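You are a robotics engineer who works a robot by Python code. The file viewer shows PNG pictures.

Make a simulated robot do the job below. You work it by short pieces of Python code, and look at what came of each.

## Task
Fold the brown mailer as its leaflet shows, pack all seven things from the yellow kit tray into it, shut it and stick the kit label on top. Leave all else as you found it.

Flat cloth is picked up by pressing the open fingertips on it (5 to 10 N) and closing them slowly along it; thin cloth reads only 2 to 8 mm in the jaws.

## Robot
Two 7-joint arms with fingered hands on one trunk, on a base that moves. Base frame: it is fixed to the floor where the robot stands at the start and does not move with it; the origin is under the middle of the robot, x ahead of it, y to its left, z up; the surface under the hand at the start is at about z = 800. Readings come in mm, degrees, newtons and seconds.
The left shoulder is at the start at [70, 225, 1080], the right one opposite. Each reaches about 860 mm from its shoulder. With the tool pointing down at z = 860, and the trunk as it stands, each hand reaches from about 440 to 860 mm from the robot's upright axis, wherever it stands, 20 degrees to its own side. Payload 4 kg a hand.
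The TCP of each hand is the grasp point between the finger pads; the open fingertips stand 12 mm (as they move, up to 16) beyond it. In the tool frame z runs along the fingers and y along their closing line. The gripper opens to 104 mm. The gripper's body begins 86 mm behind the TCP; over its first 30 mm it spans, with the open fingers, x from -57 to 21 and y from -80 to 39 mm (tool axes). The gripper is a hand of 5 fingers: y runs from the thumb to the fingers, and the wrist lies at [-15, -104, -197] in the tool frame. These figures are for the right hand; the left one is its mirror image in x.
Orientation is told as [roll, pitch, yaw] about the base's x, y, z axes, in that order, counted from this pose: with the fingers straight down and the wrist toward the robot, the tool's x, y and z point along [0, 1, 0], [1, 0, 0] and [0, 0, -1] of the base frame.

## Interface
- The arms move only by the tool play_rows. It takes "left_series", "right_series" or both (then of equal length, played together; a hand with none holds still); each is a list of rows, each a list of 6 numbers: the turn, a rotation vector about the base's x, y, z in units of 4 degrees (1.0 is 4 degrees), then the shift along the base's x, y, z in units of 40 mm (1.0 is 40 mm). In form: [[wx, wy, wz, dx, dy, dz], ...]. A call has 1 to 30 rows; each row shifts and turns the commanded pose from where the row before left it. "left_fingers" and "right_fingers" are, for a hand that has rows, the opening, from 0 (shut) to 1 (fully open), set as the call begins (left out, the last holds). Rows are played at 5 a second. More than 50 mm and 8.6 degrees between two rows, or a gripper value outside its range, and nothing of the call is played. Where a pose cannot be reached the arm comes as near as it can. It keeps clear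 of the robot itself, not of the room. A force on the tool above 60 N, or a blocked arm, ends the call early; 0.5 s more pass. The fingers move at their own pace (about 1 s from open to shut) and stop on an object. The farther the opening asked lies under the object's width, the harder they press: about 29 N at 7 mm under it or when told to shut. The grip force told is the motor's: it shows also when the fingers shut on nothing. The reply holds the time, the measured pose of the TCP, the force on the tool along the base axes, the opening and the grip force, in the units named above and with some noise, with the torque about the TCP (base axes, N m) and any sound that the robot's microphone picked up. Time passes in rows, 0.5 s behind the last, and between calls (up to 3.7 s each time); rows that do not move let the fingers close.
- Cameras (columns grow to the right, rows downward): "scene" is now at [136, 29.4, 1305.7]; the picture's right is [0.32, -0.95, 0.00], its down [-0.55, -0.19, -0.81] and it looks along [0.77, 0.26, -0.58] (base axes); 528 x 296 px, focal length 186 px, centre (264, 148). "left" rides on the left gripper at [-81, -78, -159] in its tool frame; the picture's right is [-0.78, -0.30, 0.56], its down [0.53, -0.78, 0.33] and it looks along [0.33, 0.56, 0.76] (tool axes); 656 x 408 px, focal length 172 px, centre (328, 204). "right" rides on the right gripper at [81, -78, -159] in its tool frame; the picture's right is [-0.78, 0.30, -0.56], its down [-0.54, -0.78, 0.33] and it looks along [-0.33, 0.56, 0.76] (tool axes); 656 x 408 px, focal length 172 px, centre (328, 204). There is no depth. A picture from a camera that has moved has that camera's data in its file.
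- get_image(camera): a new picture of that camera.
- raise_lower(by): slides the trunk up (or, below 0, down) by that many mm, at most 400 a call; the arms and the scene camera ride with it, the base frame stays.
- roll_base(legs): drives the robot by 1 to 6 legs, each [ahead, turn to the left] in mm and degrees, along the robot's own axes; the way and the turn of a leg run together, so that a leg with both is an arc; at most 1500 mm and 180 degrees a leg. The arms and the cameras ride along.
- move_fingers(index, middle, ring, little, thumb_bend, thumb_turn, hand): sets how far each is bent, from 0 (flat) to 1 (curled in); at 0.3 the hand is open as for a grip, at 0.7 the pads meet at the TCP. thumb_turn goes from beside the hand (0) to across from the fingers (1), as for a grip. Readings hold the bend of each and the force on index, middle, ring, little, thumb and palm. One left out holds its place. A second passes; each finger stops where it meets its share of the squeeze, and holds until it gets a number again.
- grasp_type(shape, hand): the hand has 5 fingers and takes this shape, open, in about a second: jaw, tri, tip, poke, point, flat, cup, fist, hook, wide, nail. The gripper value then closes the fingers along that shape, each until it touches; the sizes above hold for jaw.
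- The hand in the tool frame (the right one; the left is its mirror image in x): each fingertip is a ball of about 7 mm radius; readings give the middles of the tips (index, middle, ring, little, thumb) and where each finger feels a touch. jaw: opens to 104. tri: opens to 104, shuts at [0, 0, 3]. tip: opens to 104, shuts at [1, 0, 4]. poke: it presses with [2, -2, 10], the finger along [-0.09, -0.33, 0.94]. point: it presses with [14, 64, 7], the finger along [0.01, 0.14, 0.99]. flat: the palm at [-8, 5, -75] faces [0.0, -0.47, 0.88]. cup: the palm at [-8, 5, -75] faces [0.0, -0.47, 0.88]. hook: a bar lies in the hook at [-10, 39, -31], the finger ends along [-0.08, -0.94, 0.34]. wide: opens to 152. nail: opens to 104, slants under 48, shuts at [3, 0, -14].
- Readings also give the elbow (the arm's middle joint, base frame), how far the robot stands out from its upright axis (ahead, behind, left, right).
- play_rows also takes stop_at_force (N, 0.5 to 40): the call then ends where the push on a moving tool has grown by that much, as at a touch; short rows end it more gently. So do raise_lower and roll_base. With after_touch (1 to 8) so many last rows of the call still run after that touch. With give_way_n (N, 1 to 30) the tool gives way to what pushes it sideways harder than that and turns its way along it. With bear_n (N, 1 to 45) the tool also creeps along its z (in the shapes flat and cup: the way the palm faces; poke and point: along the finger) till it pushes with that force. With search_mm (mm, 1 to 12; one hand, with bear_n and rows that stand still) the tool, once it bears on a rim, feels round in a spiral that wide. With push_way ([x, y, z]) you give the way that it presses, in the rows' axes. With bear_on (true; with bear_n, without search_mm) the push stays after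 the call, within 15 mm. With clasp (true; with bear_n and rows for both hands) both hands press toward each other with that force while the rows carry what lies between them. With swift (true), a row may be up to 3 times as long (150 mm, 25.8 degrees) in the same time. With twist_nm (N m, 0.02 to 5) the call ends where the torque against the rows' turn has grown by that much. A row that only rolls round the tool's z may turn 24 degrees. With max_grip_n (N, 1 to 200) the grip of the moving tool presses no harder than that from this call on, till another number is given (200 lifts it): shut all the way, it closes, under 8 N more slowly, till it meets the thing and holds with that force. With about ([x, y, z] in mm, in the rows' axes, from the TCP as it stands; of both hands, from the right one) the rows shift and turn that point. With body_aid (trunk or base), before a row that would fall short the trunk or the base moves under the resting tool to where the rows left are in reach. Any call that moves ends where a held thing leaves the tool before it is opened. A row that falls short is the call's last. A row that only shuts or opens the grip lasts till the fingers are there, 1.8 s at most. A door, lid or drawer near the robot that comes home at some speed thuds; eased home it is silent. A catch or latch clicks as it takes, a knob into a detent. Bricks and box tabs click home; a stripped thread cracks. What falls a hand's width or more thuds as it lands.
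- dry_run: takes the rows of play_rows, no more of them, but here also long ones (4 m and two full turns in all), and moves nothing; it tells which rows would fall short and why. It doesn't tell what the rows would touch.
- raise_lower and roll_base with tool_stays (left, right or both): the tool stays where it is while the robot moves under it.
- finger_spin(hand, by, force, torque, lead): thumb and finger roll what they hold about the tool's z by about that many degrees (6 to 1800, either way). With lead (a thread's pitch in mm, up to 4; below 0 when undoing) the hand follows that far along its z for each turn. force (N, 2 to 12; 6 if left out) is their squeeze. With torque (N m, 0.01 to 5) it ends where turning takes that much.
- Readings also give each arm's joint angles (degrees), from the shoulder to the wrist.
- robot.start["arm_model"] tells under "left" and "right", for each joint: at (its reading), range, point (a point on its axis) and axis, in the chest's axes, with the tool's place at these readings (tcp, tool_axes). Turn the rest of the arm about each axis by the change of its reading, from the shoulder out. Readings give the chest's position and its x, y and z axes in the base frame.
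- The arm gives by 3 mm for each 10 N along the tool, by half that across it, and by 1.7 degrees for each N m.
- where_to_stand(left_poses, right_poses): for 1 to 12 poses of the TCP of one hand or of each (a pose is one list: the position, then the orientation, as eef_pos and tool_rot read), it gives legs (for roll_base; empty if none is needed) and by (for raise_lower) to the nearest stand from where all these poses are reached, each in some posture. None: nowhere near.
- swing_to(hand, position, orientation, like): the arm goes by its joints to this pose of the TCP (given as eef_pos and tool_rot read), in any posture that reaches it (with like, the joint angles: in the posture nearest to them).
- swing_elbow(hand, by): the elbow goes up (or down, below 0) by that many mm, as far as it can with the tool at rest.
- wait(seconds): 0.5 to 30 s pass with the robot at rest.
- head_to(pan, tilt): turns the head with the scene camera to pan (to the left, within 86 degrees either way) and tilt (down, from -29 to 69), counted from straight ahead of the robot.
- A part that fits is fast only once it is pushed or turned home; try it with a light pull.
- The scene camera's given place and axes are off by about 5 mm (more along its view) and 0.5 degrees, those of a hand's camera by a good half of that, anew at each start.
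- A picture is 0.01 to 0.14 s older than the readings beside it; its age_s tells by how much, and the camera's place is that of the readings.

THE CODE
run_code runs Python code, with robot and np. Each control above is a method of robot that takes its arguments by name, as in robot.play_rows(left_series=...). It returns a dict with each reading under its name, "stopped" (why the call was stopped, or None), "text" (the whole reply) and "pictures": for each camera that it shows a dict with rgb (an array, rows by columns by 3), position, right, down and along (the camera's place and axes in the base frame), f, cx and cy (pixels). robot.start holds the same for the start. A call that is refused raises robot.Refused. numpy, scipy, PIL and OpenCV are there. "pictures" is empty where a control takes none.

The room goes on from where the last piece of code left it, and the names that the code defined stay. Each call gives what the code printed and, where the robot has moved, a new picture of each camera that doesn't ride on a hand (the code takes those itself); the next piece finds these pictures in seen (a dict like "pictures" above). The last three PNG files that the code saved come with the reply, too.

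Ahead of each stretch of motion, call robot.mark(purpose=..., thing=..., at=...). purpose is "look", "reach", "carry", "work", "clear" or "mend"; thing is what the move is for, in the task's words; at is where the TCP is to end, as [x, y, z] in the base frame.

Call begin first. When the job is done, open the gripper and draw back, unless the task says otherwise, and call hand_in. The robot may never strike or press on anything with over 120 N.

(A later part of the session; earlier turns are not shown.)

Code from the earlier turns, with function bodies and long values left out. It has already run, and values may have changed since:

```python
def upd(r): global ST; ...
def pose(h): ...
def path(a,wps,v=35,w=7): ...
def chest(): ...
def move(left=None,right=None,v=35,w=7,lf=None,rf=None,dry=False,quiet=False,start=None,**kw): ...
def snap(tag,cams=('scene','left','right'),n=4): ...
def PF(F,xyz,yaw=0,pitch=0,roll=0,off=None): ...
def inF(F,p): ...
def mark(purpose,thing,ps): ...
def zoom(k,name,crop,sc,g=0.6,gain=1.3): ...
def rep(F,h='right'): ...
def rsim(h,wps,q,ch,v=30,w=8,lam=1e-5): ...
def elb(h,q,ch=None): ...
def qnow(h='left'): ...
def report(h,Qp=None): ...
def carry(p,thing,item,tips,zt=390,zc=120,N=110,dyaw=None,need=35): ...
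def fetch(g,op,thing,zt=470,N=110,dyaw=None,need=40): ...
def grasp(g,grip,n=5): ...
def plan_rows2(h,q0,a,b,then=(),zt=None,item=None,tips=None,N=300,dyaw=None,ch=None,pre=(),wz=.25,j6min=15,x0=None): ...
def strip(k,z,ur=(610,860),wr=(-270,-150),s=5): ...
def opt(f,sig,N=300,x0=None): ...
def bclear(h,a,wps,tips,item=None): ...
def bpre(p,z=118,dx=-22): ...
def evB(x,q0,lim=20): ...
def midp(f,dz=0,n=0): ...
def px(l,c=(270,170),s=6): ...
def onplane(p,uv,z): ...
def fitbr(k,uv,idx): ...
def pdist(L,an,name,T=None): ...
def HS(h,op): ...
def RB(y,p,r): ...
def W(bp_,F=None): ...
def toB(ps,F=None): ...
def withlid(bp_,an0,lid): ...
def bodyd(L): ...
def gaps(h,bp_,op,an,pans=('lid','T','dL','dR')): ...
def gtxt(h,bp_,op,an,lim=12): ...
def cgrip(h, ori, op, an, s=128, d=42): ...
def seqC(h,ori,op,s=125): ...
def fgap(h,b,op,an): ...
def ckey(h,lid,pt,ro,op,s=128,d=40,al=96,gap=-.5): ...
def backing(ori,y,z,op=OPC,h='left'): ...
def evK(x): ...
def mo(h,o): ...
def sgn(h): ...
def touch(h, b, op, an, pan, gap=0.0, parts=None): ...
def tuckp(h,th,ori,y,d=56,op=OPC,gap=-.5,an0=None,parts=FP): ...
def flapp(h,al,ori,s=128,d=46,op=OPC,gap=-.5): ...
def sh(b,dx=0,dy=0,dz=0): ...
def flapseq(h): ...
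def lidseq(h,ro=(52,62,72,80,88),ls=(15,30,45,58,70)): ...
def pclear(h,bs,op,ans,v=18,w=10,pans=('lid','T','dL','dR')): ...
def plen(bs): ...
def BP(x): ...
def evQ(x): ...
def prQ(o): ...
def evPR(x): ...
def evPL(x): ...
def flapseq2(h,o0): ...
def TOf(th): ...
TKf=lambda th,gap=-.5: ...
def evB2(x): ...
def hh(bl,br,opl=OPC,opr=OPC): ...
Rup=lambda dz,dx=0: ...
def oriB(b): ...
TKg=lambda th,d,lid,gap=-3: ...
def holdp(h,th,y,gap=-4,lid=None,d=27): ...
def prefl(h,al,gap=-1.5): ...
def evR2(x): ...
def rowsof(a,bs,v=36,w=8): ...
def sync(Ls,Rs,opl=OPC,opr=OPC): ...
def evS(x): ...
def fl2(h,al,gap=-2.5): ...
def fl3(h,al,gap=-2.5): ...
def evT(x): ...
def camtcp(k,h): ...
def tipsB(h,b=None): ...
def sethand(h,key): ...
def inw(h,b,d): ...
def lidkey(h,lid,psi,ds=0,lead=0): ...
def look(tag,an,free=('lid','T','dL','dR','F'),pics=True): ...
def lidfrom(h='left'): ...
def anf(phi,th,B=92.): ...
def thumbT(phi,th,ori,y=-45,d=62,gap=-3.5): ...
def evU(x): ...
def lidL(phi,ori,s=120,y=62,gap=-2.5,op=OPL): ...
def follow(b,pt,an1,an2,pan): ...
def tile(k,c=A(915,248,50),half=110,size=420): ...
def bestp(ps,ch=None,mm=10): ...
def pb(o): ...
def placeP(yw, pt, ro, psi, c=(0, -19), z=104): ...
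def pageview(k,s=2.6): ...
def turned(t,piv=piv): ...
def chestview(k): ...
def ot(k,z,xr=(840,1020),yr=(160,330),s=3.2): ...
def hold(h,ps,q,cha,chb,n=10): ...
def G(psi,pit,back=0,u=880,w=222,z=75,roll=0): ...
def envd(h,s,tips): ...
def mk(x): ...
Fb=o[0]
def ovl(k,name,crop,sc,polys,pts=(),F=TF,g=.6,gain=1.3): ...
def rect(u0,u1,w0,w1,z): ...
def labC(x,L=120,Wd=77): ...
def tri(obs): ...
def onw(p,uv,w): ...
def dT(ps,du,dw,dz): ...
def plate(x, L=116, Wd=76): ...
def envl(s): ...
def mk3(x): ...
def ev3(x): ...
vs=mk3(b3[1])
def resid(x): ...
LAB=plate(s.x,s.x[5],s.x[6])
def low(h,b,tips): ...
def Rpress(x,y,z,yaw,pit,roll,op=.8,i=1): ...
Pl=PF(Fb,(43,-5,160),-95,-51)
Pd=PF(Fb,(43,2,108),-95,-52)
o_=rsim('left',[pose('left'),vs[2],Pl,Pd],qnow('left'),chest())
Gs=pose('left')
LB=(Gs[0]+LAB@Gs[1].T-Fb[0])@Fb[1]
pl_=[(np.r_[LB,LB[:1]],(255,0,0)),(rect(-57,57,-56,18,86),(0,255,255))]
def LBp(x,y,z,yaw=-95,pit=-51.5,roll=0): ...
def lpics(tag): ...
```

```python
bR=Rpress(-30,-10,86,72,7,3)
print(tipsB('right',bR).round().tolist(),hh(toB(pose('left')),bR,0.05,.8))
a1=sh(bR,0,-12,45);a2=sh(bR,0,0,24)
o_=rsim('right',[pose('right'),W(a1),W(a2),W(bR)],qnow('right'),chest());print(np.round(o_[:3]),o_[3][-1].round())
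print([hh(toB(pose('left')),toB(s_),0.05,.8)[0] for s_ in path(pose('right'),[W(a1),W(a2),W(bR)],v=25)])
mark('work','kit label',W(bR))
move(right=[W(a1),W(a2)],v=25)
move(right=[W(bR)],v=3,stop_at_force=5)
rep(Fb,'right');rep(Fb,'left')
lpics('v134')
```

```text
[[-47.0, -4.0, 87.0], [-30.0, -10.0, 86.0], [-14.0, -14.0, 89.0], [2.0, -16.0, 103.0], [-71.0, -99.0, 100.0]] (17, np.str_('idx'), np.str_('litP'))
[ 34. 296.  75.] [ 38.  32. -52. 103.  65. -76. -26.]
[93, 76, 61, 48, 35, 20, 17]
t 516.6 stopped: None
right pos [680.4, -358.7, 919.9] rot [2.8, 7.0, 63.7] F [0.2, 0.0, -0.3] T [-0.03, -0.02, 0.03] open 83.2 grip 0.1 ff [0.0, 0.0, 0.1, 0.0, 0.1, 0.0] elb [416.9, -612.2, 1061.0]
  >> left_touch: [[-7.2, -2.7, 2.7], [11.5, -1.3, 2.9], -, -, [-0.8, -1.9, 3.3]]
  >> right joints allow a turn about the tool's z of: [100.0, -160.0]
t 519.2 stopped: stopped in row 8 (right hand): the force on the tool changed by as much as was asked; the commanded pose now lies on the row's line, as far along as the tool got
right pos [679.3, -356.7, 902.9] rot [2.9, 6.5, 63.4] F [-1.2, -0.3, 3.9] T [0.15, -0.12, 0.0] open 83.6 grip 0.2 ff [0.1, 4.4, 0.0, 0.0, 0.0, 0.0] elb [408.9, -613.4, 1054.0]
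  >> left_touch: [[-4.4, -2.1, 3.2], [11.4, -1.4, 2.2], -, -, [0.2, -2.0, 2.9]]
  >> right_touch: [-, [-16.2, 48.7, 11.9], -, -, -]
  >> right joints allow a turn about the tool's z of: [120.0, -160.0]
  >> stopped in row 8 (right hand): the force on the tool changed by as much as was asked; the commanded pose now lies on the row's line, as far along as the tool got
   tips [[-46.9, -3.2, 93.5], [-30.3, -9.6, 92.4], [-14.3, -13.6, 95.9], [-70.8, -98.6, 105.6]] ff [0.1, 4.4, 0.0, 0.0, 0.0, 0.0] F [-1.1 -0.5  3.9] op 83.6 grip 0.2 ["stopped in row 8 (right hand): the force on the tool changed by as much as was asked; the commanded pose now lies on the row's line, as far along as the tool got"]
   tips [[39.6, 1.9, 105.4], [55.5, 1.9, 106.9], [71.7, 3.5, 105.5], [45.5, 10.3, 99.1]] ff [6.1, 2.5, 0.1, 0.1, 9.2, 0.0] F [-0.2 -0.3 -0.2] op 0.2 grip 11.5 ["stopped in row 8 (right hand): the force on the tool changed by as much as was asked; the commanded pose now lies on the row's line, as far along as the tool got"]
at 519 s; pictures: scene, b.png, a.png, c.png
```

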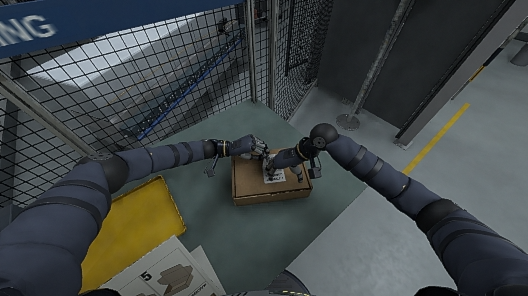

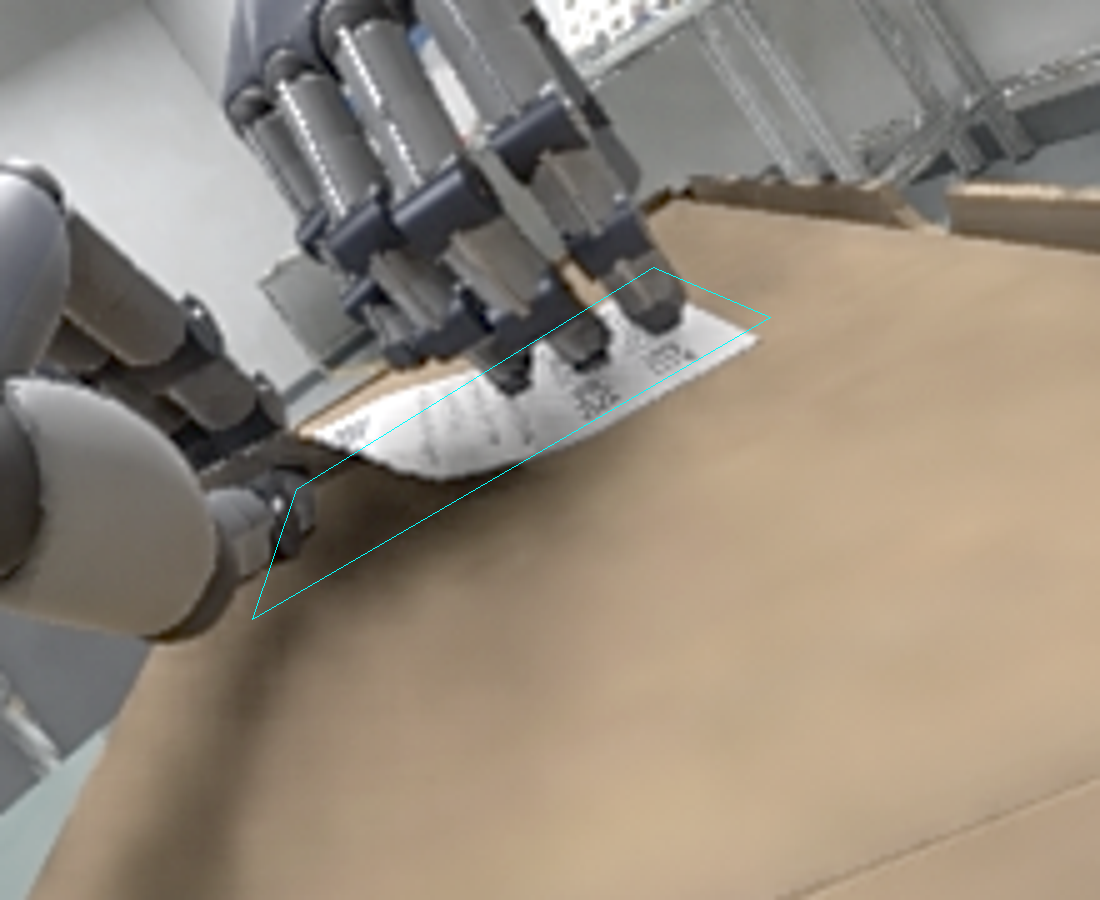

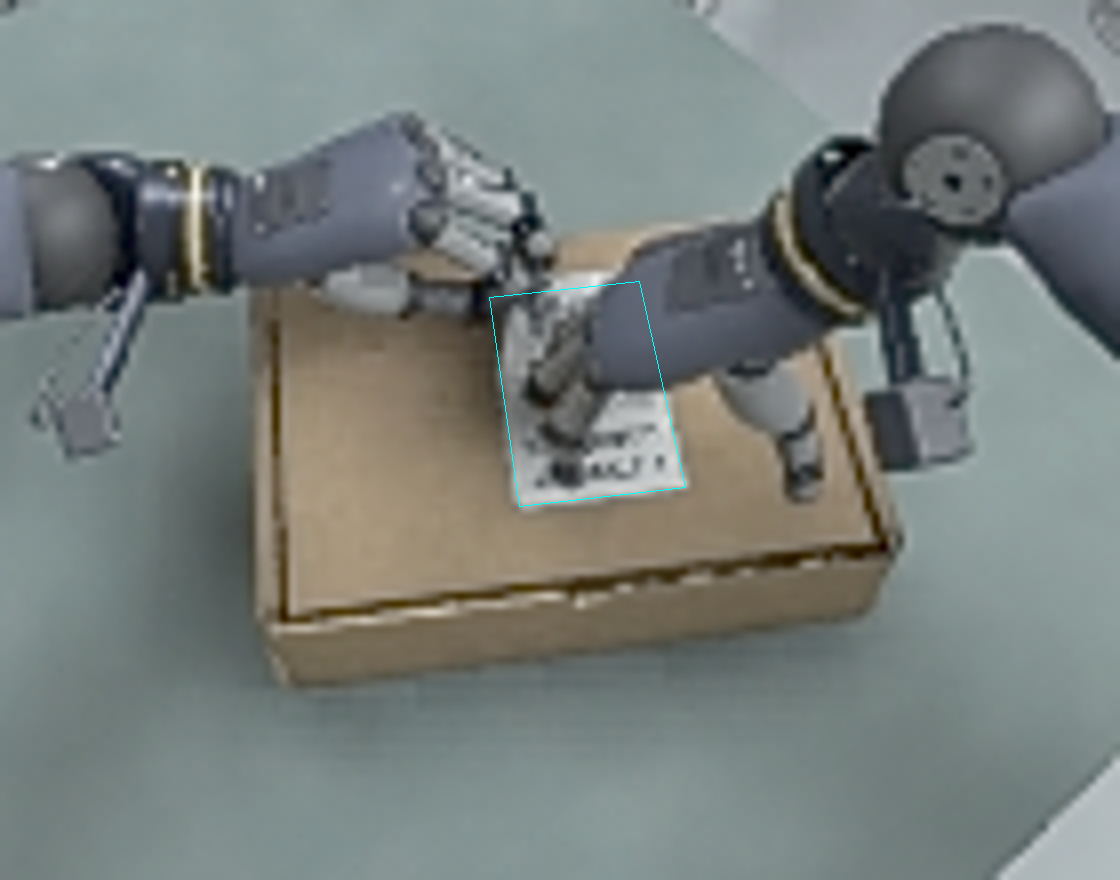

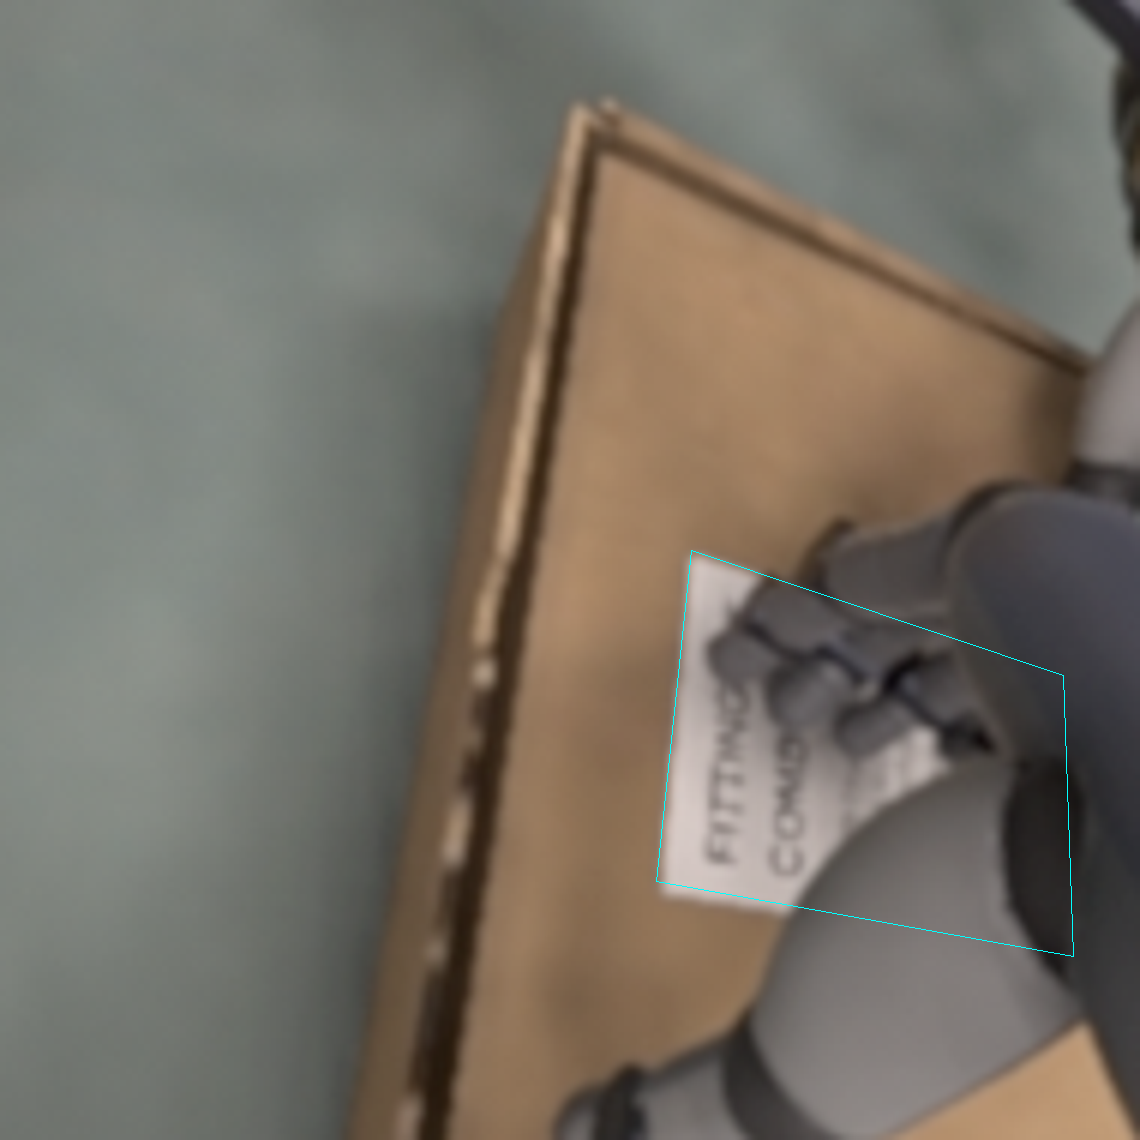

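```python
bl=toB(pose('left'))
e1=W(sh(bl,1,2,1));e2=W(sh(bl,12,34,3));e3=PF(Fb,(55,75,125),-95,-46)
mark('clear','kit label',e3)
move(left=[(e1[0],e1[1],3),(e2[0],e2[1],4),(e3[0],e3[1],3)],lf=.09,v=25)
rep(Fb,'right');rep(Fb,'left')
lpics('v135')
```

```text
t 522.6 stopped: None
left pos [805.4, -249.7, 924.6] rot [-0.3, -45.9, -103.2] F [0.1, -0.1, 0.0] T [0.05, -0.02, -0.01] open 14.3 grip 0.0 ff [0.0, 0.0, 0.1, 0.0, 0.0, 0.0] elb [686.0, 133.4, 1165.4]
  >> right_touch: [-, [-14.6, 50.3, 11.5], -, -, -]
  >> left joints allow a turn about the tool's z of: [250.0, -230.0]
   tips [[-46.2, -2.8, 93.1], [-30.0, -8.7, 91.9], [-13.6, -13.3, 95.5], [-70.2, -98.3, 105.0]] ff [0.0, 3.5, 0.0, 0.0, 0.0, 0.1] F [-0.4 -0.2  3.3] op 84.1 grip 0.0 []
   tips [[46.5, 61.7, 132.2], [63.0, 63.0, 131.4], [78.9, 61.4, 135.2], [54.4, 82.7, 112.2]] ff [0.0, 0.0, 0.1, 0.0, 0.0, 0.0] F [ 0.1 -0.1  0. ] op 14.3 grip 0.0 []
at 523 s; pictures: scene, b.png, a.png, c.png
```

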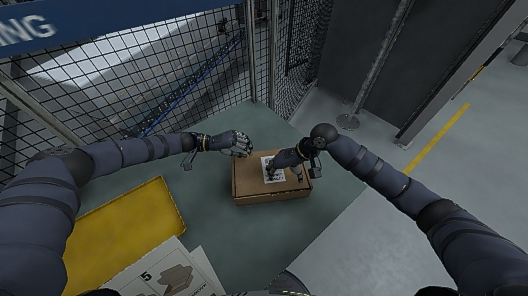

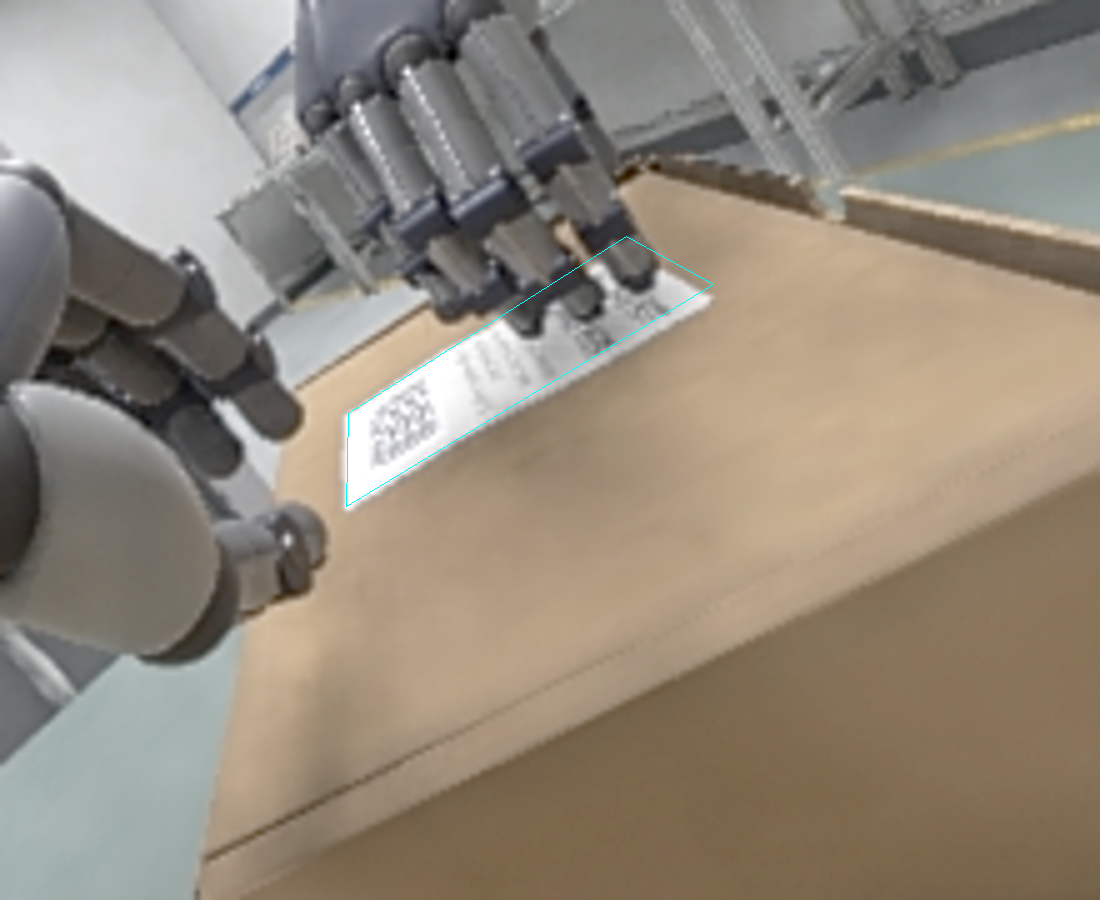

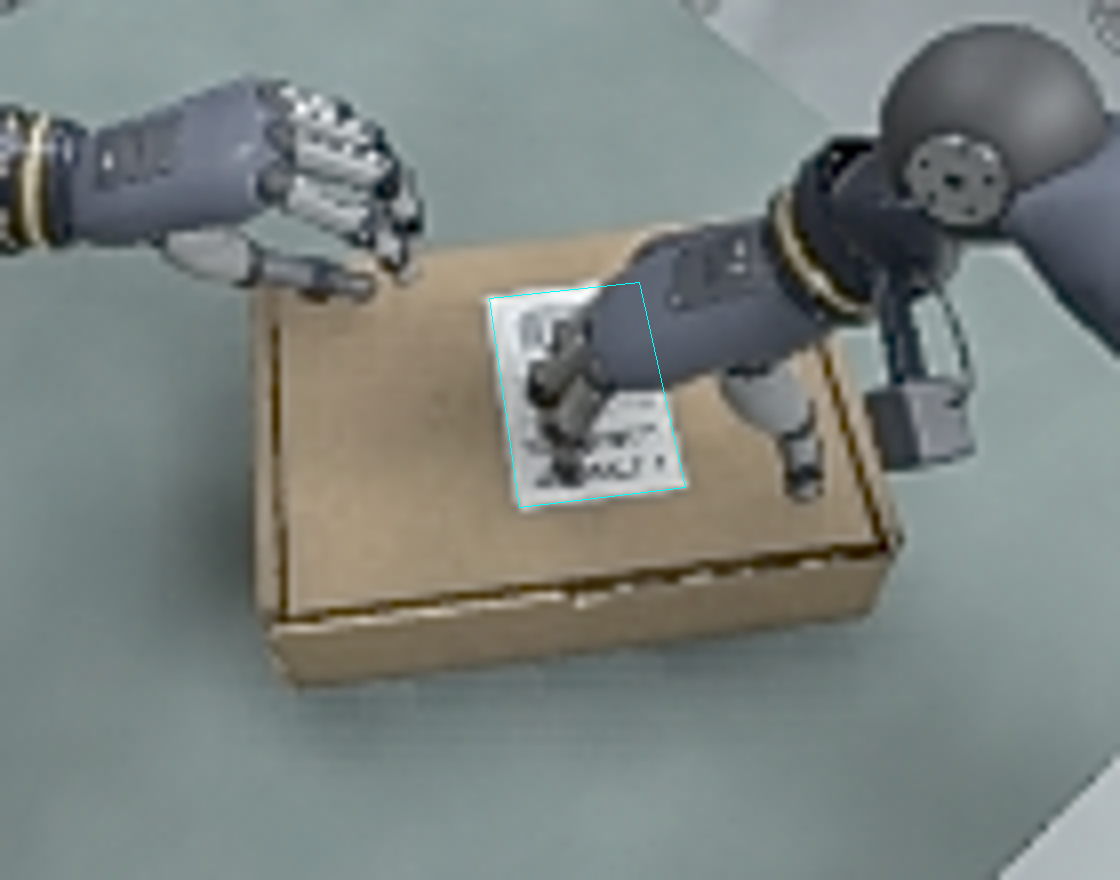

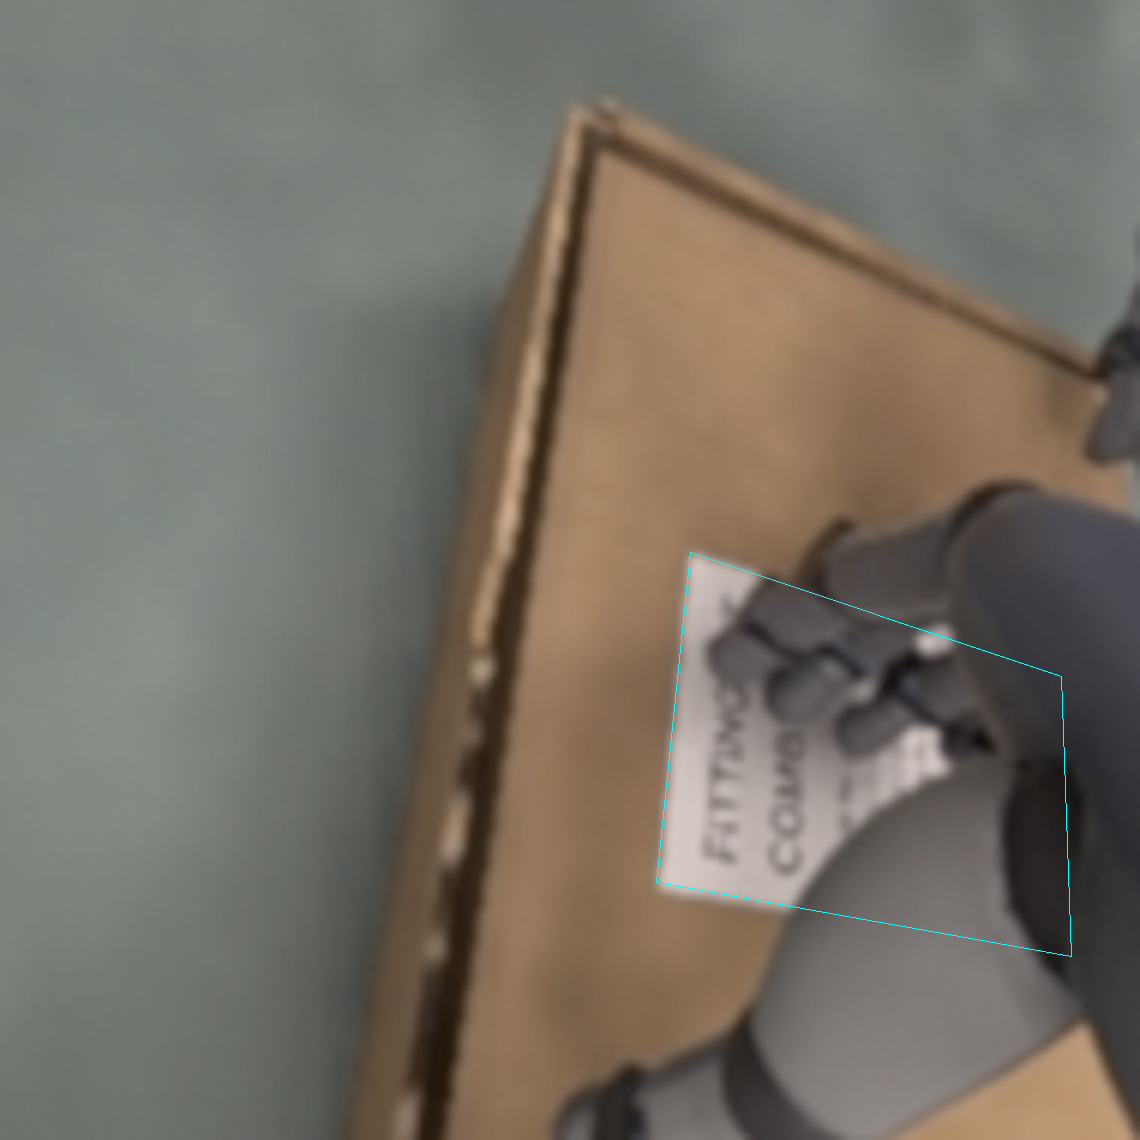

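```python
bl=toB(pose('left'))
mark('work','mailer lid',W(sh(bl,-10,8,-22)))
move(left=[W(sh(bl,-10,8,-12)),W(sh(bl,-10,8,-26))],v=4,stop_at_force=5)
rep(Fb,'left');rep(Fb,'right')
br=toB(pose('right'))
w1=W(sh(br,78,-3,2.2))
mark('work','kit label',w1)
move(right=[w1],v=8,bear_n=6,push_way=[0,0,-1])
rep(Fb,'right');rep(Fb,'left')
lpics('v136')
```

```text
t 525.2 stopped: stopped in row 9 (left hand): the force on the tool changed by as much as was asked; the commanded pose now lies on the row's line, as far along as the tool got
left pos [798.7, -240.3, 904.0] rot [-0.2, -46.1, -103.4] F [-0.5, -0.6, 3.9] T [-0.01, 0.0, 0.01] open 14.2 grip 0.1 ff [0.0, 0.1, 0.1, 0.0, 4.5, 0.1] elb [682.3, 132.6, 1152.5]
  >> left_touch: [-, -, -, -, [-3.6, -15.2, 11.6]]
  >> right_touch: [-, [-15.1, 48.8, 11.8], -, -, -]
  >> left joints allow a turn about the tool's z of: [360.0, -240.0]
  >> stopped in row 9 (left hand): the force on the tool changed by as much as was asked; the commanded pose now lies on the row's line, as far along as the tool got
   tips [[38.4, 70.0, 111.7], [54.9, 71.3, 110.9], [70.8, 69.7, 114.7], [45.4, 88.8, 94.0]] ff [0.0, 0.1, 0.1, 0.0, 4.5, 0.1] F [-0.4 -0.7  3.9] op 14.2 grip 0.1 ["stopped in row 9 (left hand): the force on the tool changed by as much as was asked; the commanded pose now lies on the row's line, as far along as the tool got"]
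   tips [[-47.4, -2.2, 94.0], [-30.9, -7.6, 93.0], [-14.8, -12.8, 96.4], [-71.5, -97.6, 106.1]] ff [0.0, 0.4, 0.0, 0.0, 0.0, 0.1] F [-0.6 -0.1  0.5] op 83.3 grip 0.0 ["stopped in row 9 (left hand): the force on the tool changed by as much as was asked; the commanded pose now lies on the row's line, as far along as the tool got"]
t 527.6 stopped: None
right pos [755.0, -369.5, 903.3] rot [2.8, 5.9, 63.4] F [-2.1, 0.1, 5.8] T [0.25, -0.14, 0.08] open 83.7 grip 0.1 ff [0.1, 6.0, 0.1, 0.0, 0.0, 0.0] elb [458.5, -583.6, 1066.6]
  >> left_touch: [-, -, -, -, [-3.4, -17.1, 12.8]]
  >> right_touch: [-, [-15.1, 50.7, 12.4], -, -, -]
  >> right joints allow a turn about the tool's z of: [120.0, -130.0]
   tips [[29.9, -4.3, 94.4], [47.0, -8.1, 93.9], [62.5, -14.8, 96.9], [5.9, -99.9, 105.5]] ff [0.1, 6.0, 0.1, 0.0, 0.0, 0.0] F [-2.1 -0.2  5.8] op 83.7 grip 0.1 []
   tips [[36.1, 69.9, 113.3], [52.6, 71.3, 112.5], [68.5, 69.7, 116.4], [44.2, 89.9, 93.6]] ff [0.1, 0.1, 0.1, 0.0, 5.9, 0.0] F [ 0.7 -1.3  6.1] op 14.2 grip 0.1 []
at 528 s; pictures: scene, b.png, a.png, c.png
```

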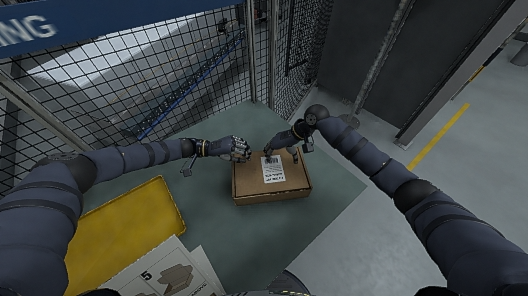

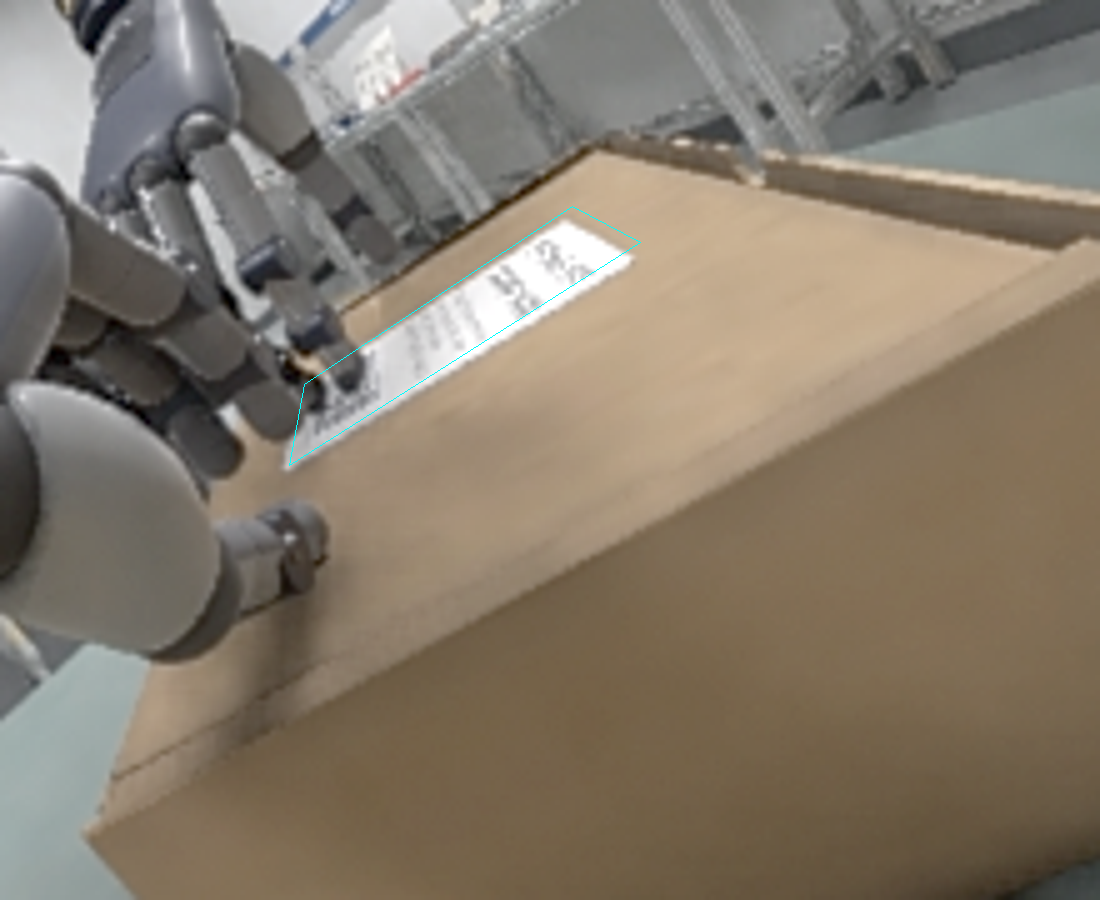

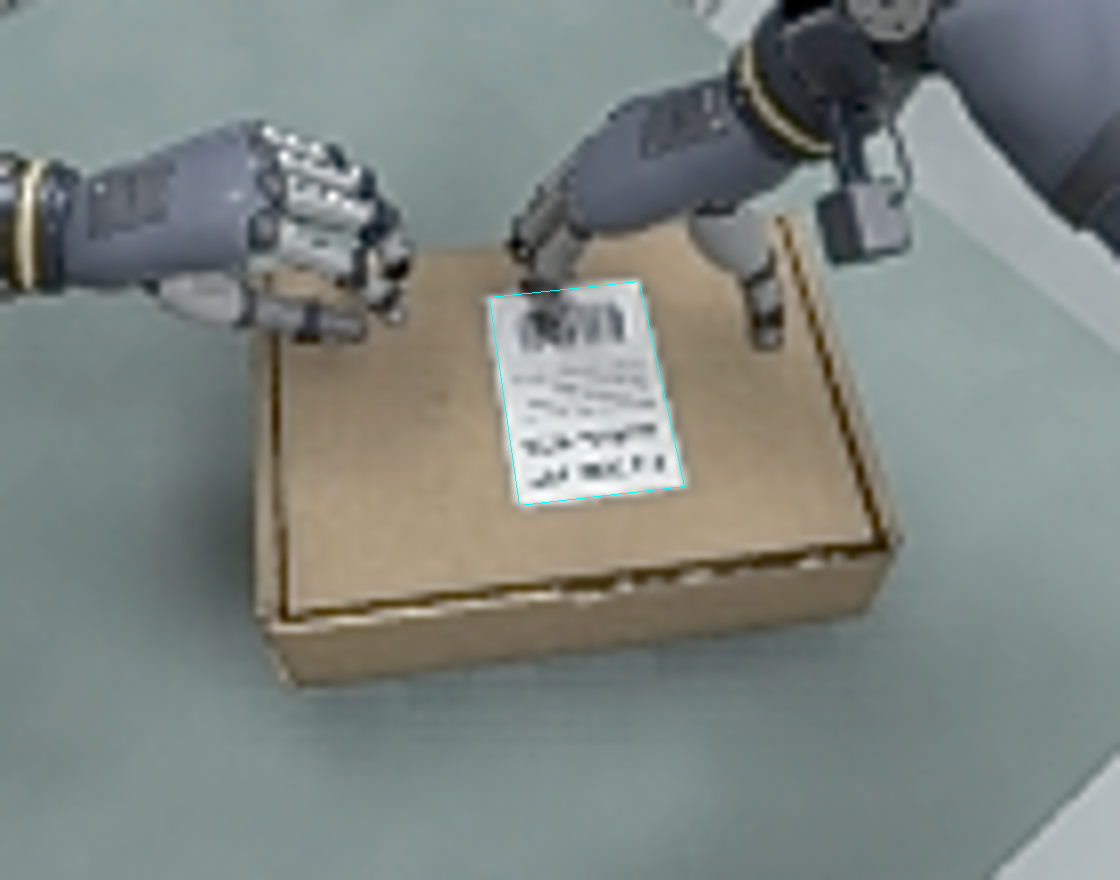

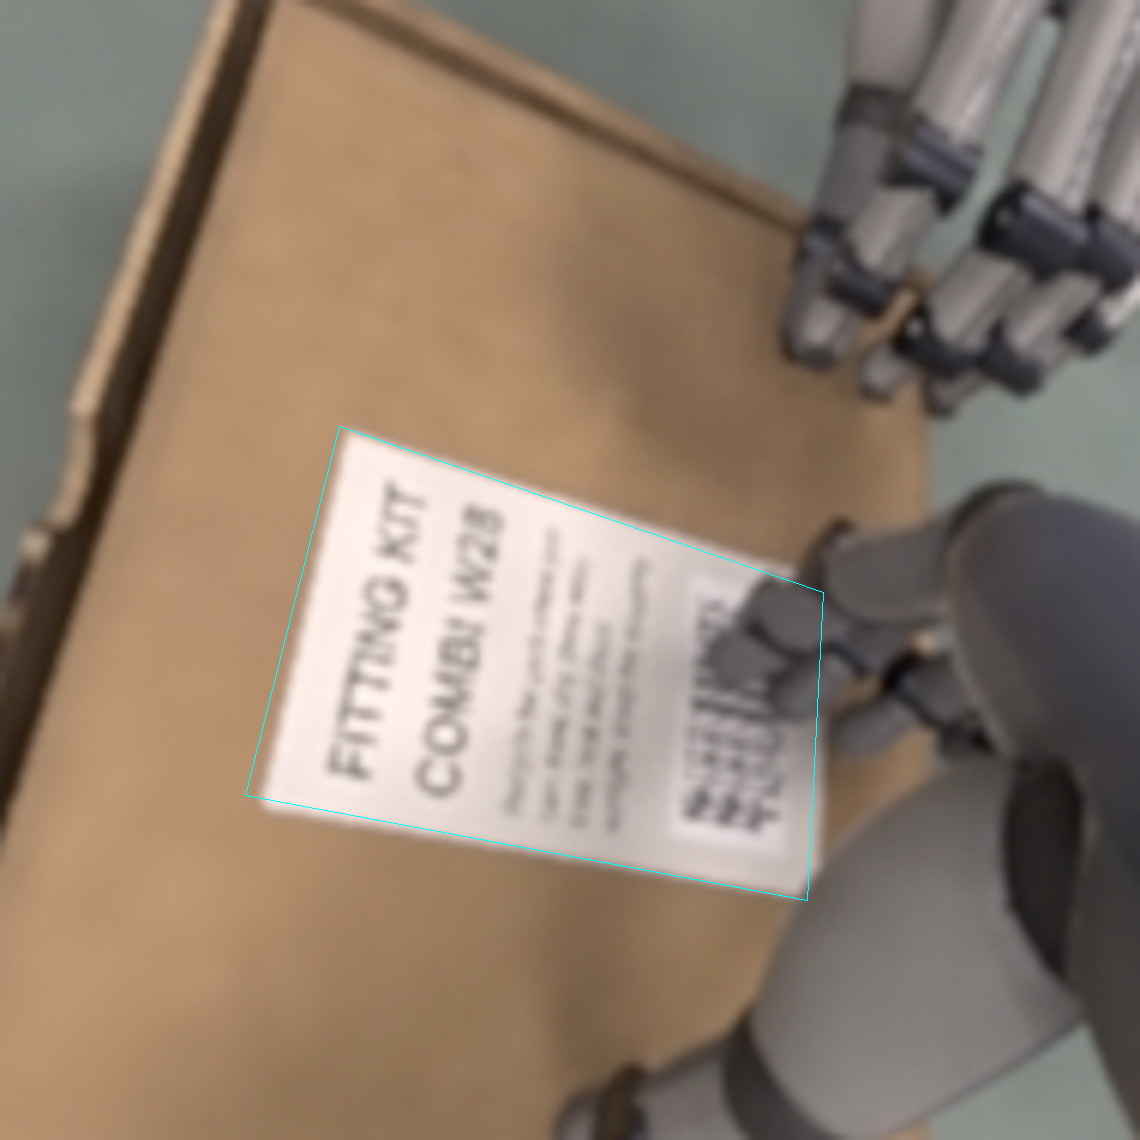

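```python
br=toB(pose('right'));t0_=tipsB('right')[1]
def at(x,y): return W(sh(br,x-t0_[0]-3,y-t0_[1],(x-t0_[0])*.022))
wp=[at(52,-41),at(-47,-41),at(-47,12),at(51,12)]
o_=rsim('right',[pose('right')]+wp,qnow('right'),chest());print(np.round(o_[:3]),len(path(pose('right'),wp,v=12)),[hh(toB(pose('left')),toB(s_),0.14,.8)[0] for s_ in wp])
mark('work','kit label',wp[-1])
move(right=wp,v=12,bear_n=6,push_way=[0,0,-1])
rep(Fb,'right');rep(Fb,'left')
lpics('v137')
```

```text
[ 38. 274.  75.] 26 [86, 111, 66, 34]
t 533.3 stopped: None
right pos [759.8, -350.1, 903.1] rot [2.9, 6.2, 63.4] F [-1.6, 0.0, 6.9] T [0.29, -0.21, 0.09] open 83.2 grip 0.1 ff [0.0, 5.5, 0.0, 0.0, 0.0, 0.0] elb [469.4, -571.2, 1066.2]
  >> left_touch: [-, -, -, -, [-3.3, -16.7, 11.6]]
  >> right_touch: [-, [-16.2, 49.1, 12.3], -, -, -]
  >> right joints allow a turn about the tool's z of: [120.0, -100.0]
   tips [[31.7, 15.5, 94.0], [49.1, 9.3, 93.4], [64.3, 5.0, 96.4], [7.8, -80.0, 105.5]] ff [0.0, 5.5, 0.0, 0.0, 0.0, 0.0] F [-1.6 -0.2  6.9] op 83.2 grip 0.1 []
   tips [[36.0, 70.0, 113.0], [52.5, 71.3, 112.2], [68.4, 69.8, 116.0], [44.1, 90.0, 93.3]] ff [0.0, 0.0, 0.0, 0.0, 5.5, 0.0] F [ 0.4 -0.4  5.9] op 14.7 grip 0.1 []
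at 533 s; pictures: scene, b.png, a.png, c.png
```

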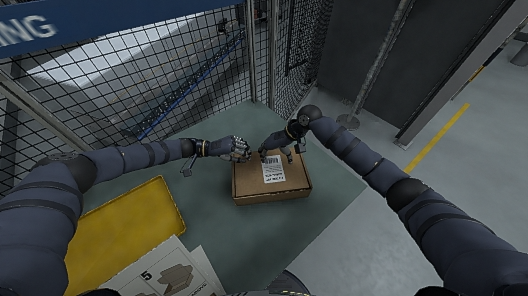

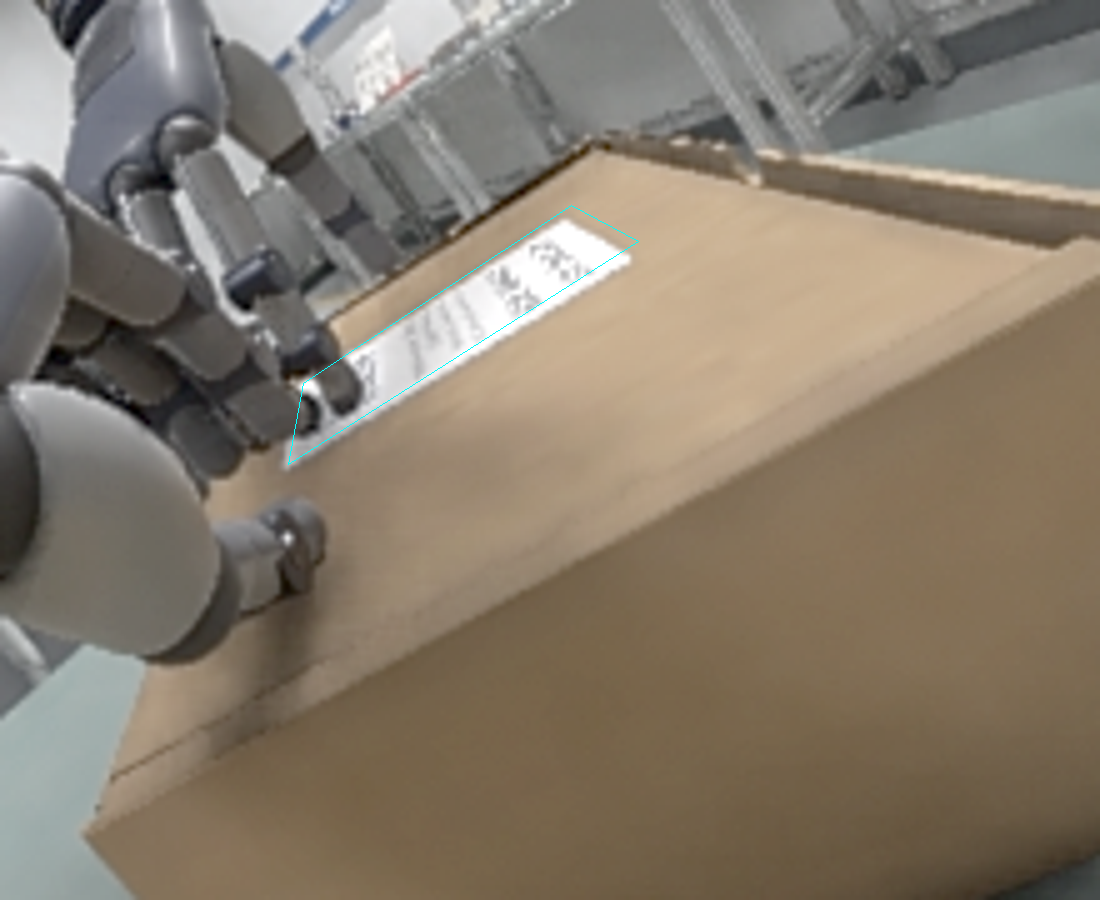

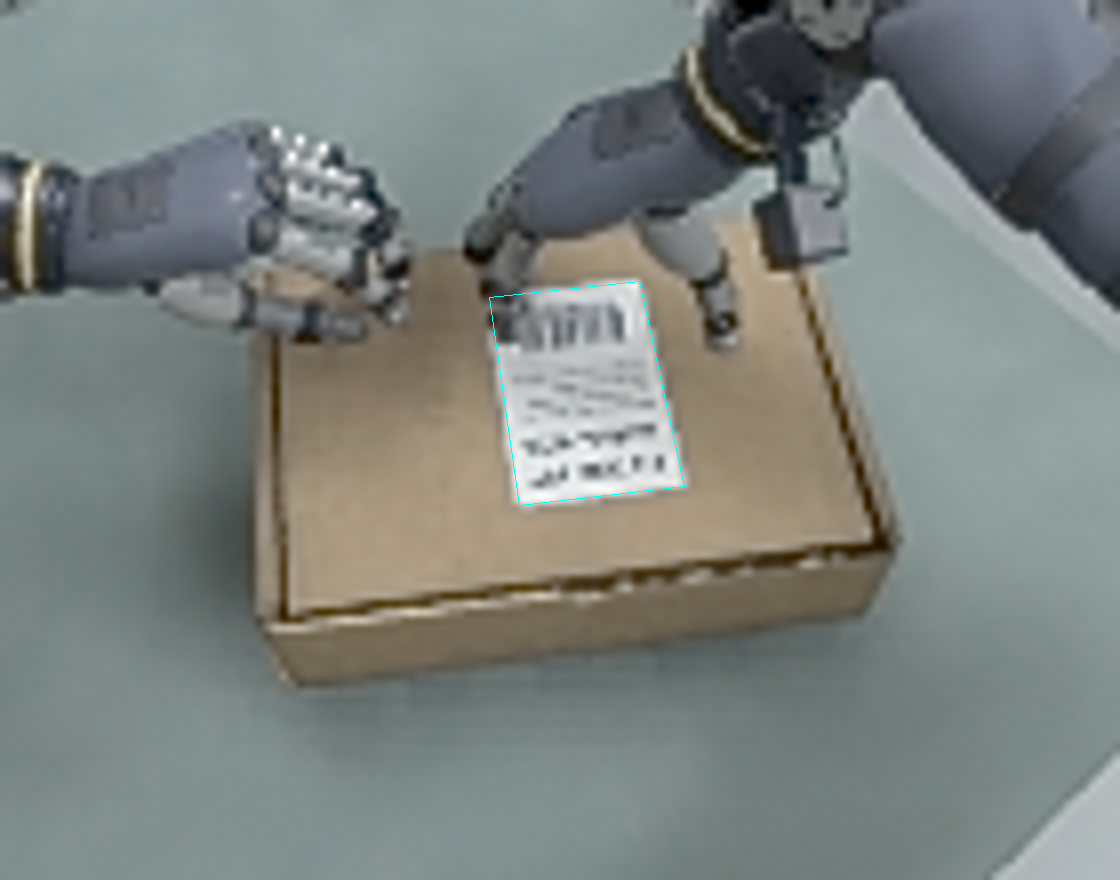

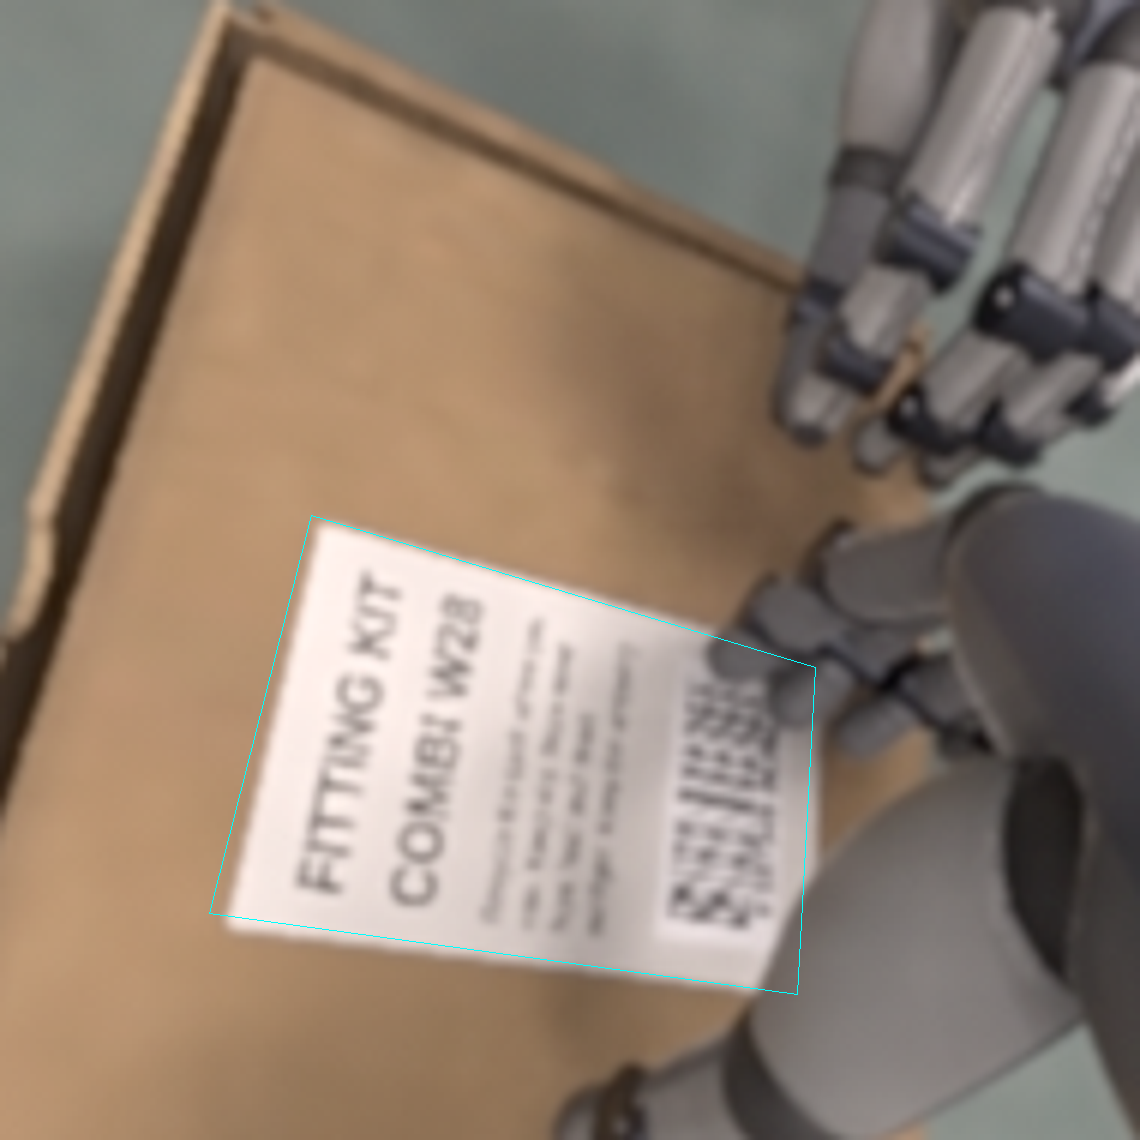

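```python
bl=toB(pose('left'));br=toB(pose('right'))
Lu=W(sh(bl,0,6,30));Ru=W(sh(br,-4,-8,30))
Le=PF(Fb,(20,230,250),-92,-32);Re=PF(Fb,(-50,-220,240),72,-5,3)
oL=rsim('left',[pose('left'),Lu,Le],qnow('left'),chest());oR=rsim('right',[pose('right'),Ru,Re],qnow('right'),chest())
print(np.round(oL[:3]),oL[3][-1].round(),np.round(oR[:3]),oR[3][-1].round(),np.round(elb('left',oL[3][-1],chest())),np.round(elb('right',oR[3][-1],chest())))
if min(oL[0],oR[0])>15 and min(oL[1],oR[1])>60:
    mark('clear','mailer',Le)
    move(left=[Lu],right=[Ru],v=16)
    move(left=[Le],right=[Re],v=30,w=5,lf=.72,rf=1)
    report('left',oL[3][-1]);report('right',oR[3][-1])
    snap('v138')
    zoom('v138_scene','a.png',(0,0,528,296),2.6)
    zoom('v138_left','b.png',(200,60,560,380),3)
    zoom('v138_right','c.png',(130,0,450,330),3)
```

```text
[ 28. 108.  52.] [  97.   65. -119.   92.   -8.   55.   76.] [ 31. 318.  78.] [ 38.  53. -27. 103.  98. -84. -45.] [675.  12. 483.] [  48. -769.  323.]
t 535.0 stopped: None
left pos [796.7, -233.9, 931.7] rot [-0.2, -46.0, -103.2] F [-0.4, 0.7, -0.6] T [-0.01, 0.0, -0.02] open 14.8 grip 0.0 ff [0.0, 0.1, 0.0, 0.0, 0.0, 0.1] elb [683.7, 152.2, 1169.9]
right pos [754.5, -356.1, 930.2] rot [2.9, 6.7, 63.2] F [0.5, 0.0, 0.2] T [-0.02, 0.01, -0.01] open 83.9 grip 0.1 ff [0.0, 0.0, 0.0, 0.0, 0.0, 0.1] elb [471.2, -580.8, 1073.3]
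  >> left joints allow a turn about the tool's z of: [360.0, -230.0]
  >> right joints allow a turn about the tool's z of: [110.0, -140.0]
t 537.2 stopped: None
left pos [798.6, -88.8, 1048.5] rot [-0.2, -32.0, -100.7] F [0.0, -0.6, 0.1] T [0.01, 0.02, -0.01] open 108.5 grip 0.0 ff [0.1, 0.1, 0.0, 0.0, 0.0, 0.1] elb [619.7, 267.8, 1284.2]
right pos [659.7, -525.7, 1039.8] rot [3.0, -5.1, 63.3] F [-0.3, 0.0, -0.4] T [-0.02, 0.03, 0.0] open 98.9 grip 0.0 ff [0.0, 0.0, 0.0, 0.1, 0.0, 0.0] elb [338.5, -692.3, 1120.8]
  >> left joints allow a turn about the tool's z of: [280.0, -50.0]
  >> right joints allow a turn about the tool's z of: [190.0, -140.0]
  q [  98   65 -120   92   -8   55   76] elb [675  10 484] leaf 156 pred [  97   65 -119   92   -8   55   76] tcp [ 703.8 -387.7  248.5] [-123.2  -32.    -0.2]
  q [ 38  54 -26 103  98 -84 -45] elb [  48 -769  321] leaf 433 pred [ 38  53 -27 103  98 -84 -45] tcp [ 408.3 -738.1  239.8] [40.8 -5.1  3. ]
at 537 s; pictures: scene, a.png, b.png, c.png
```

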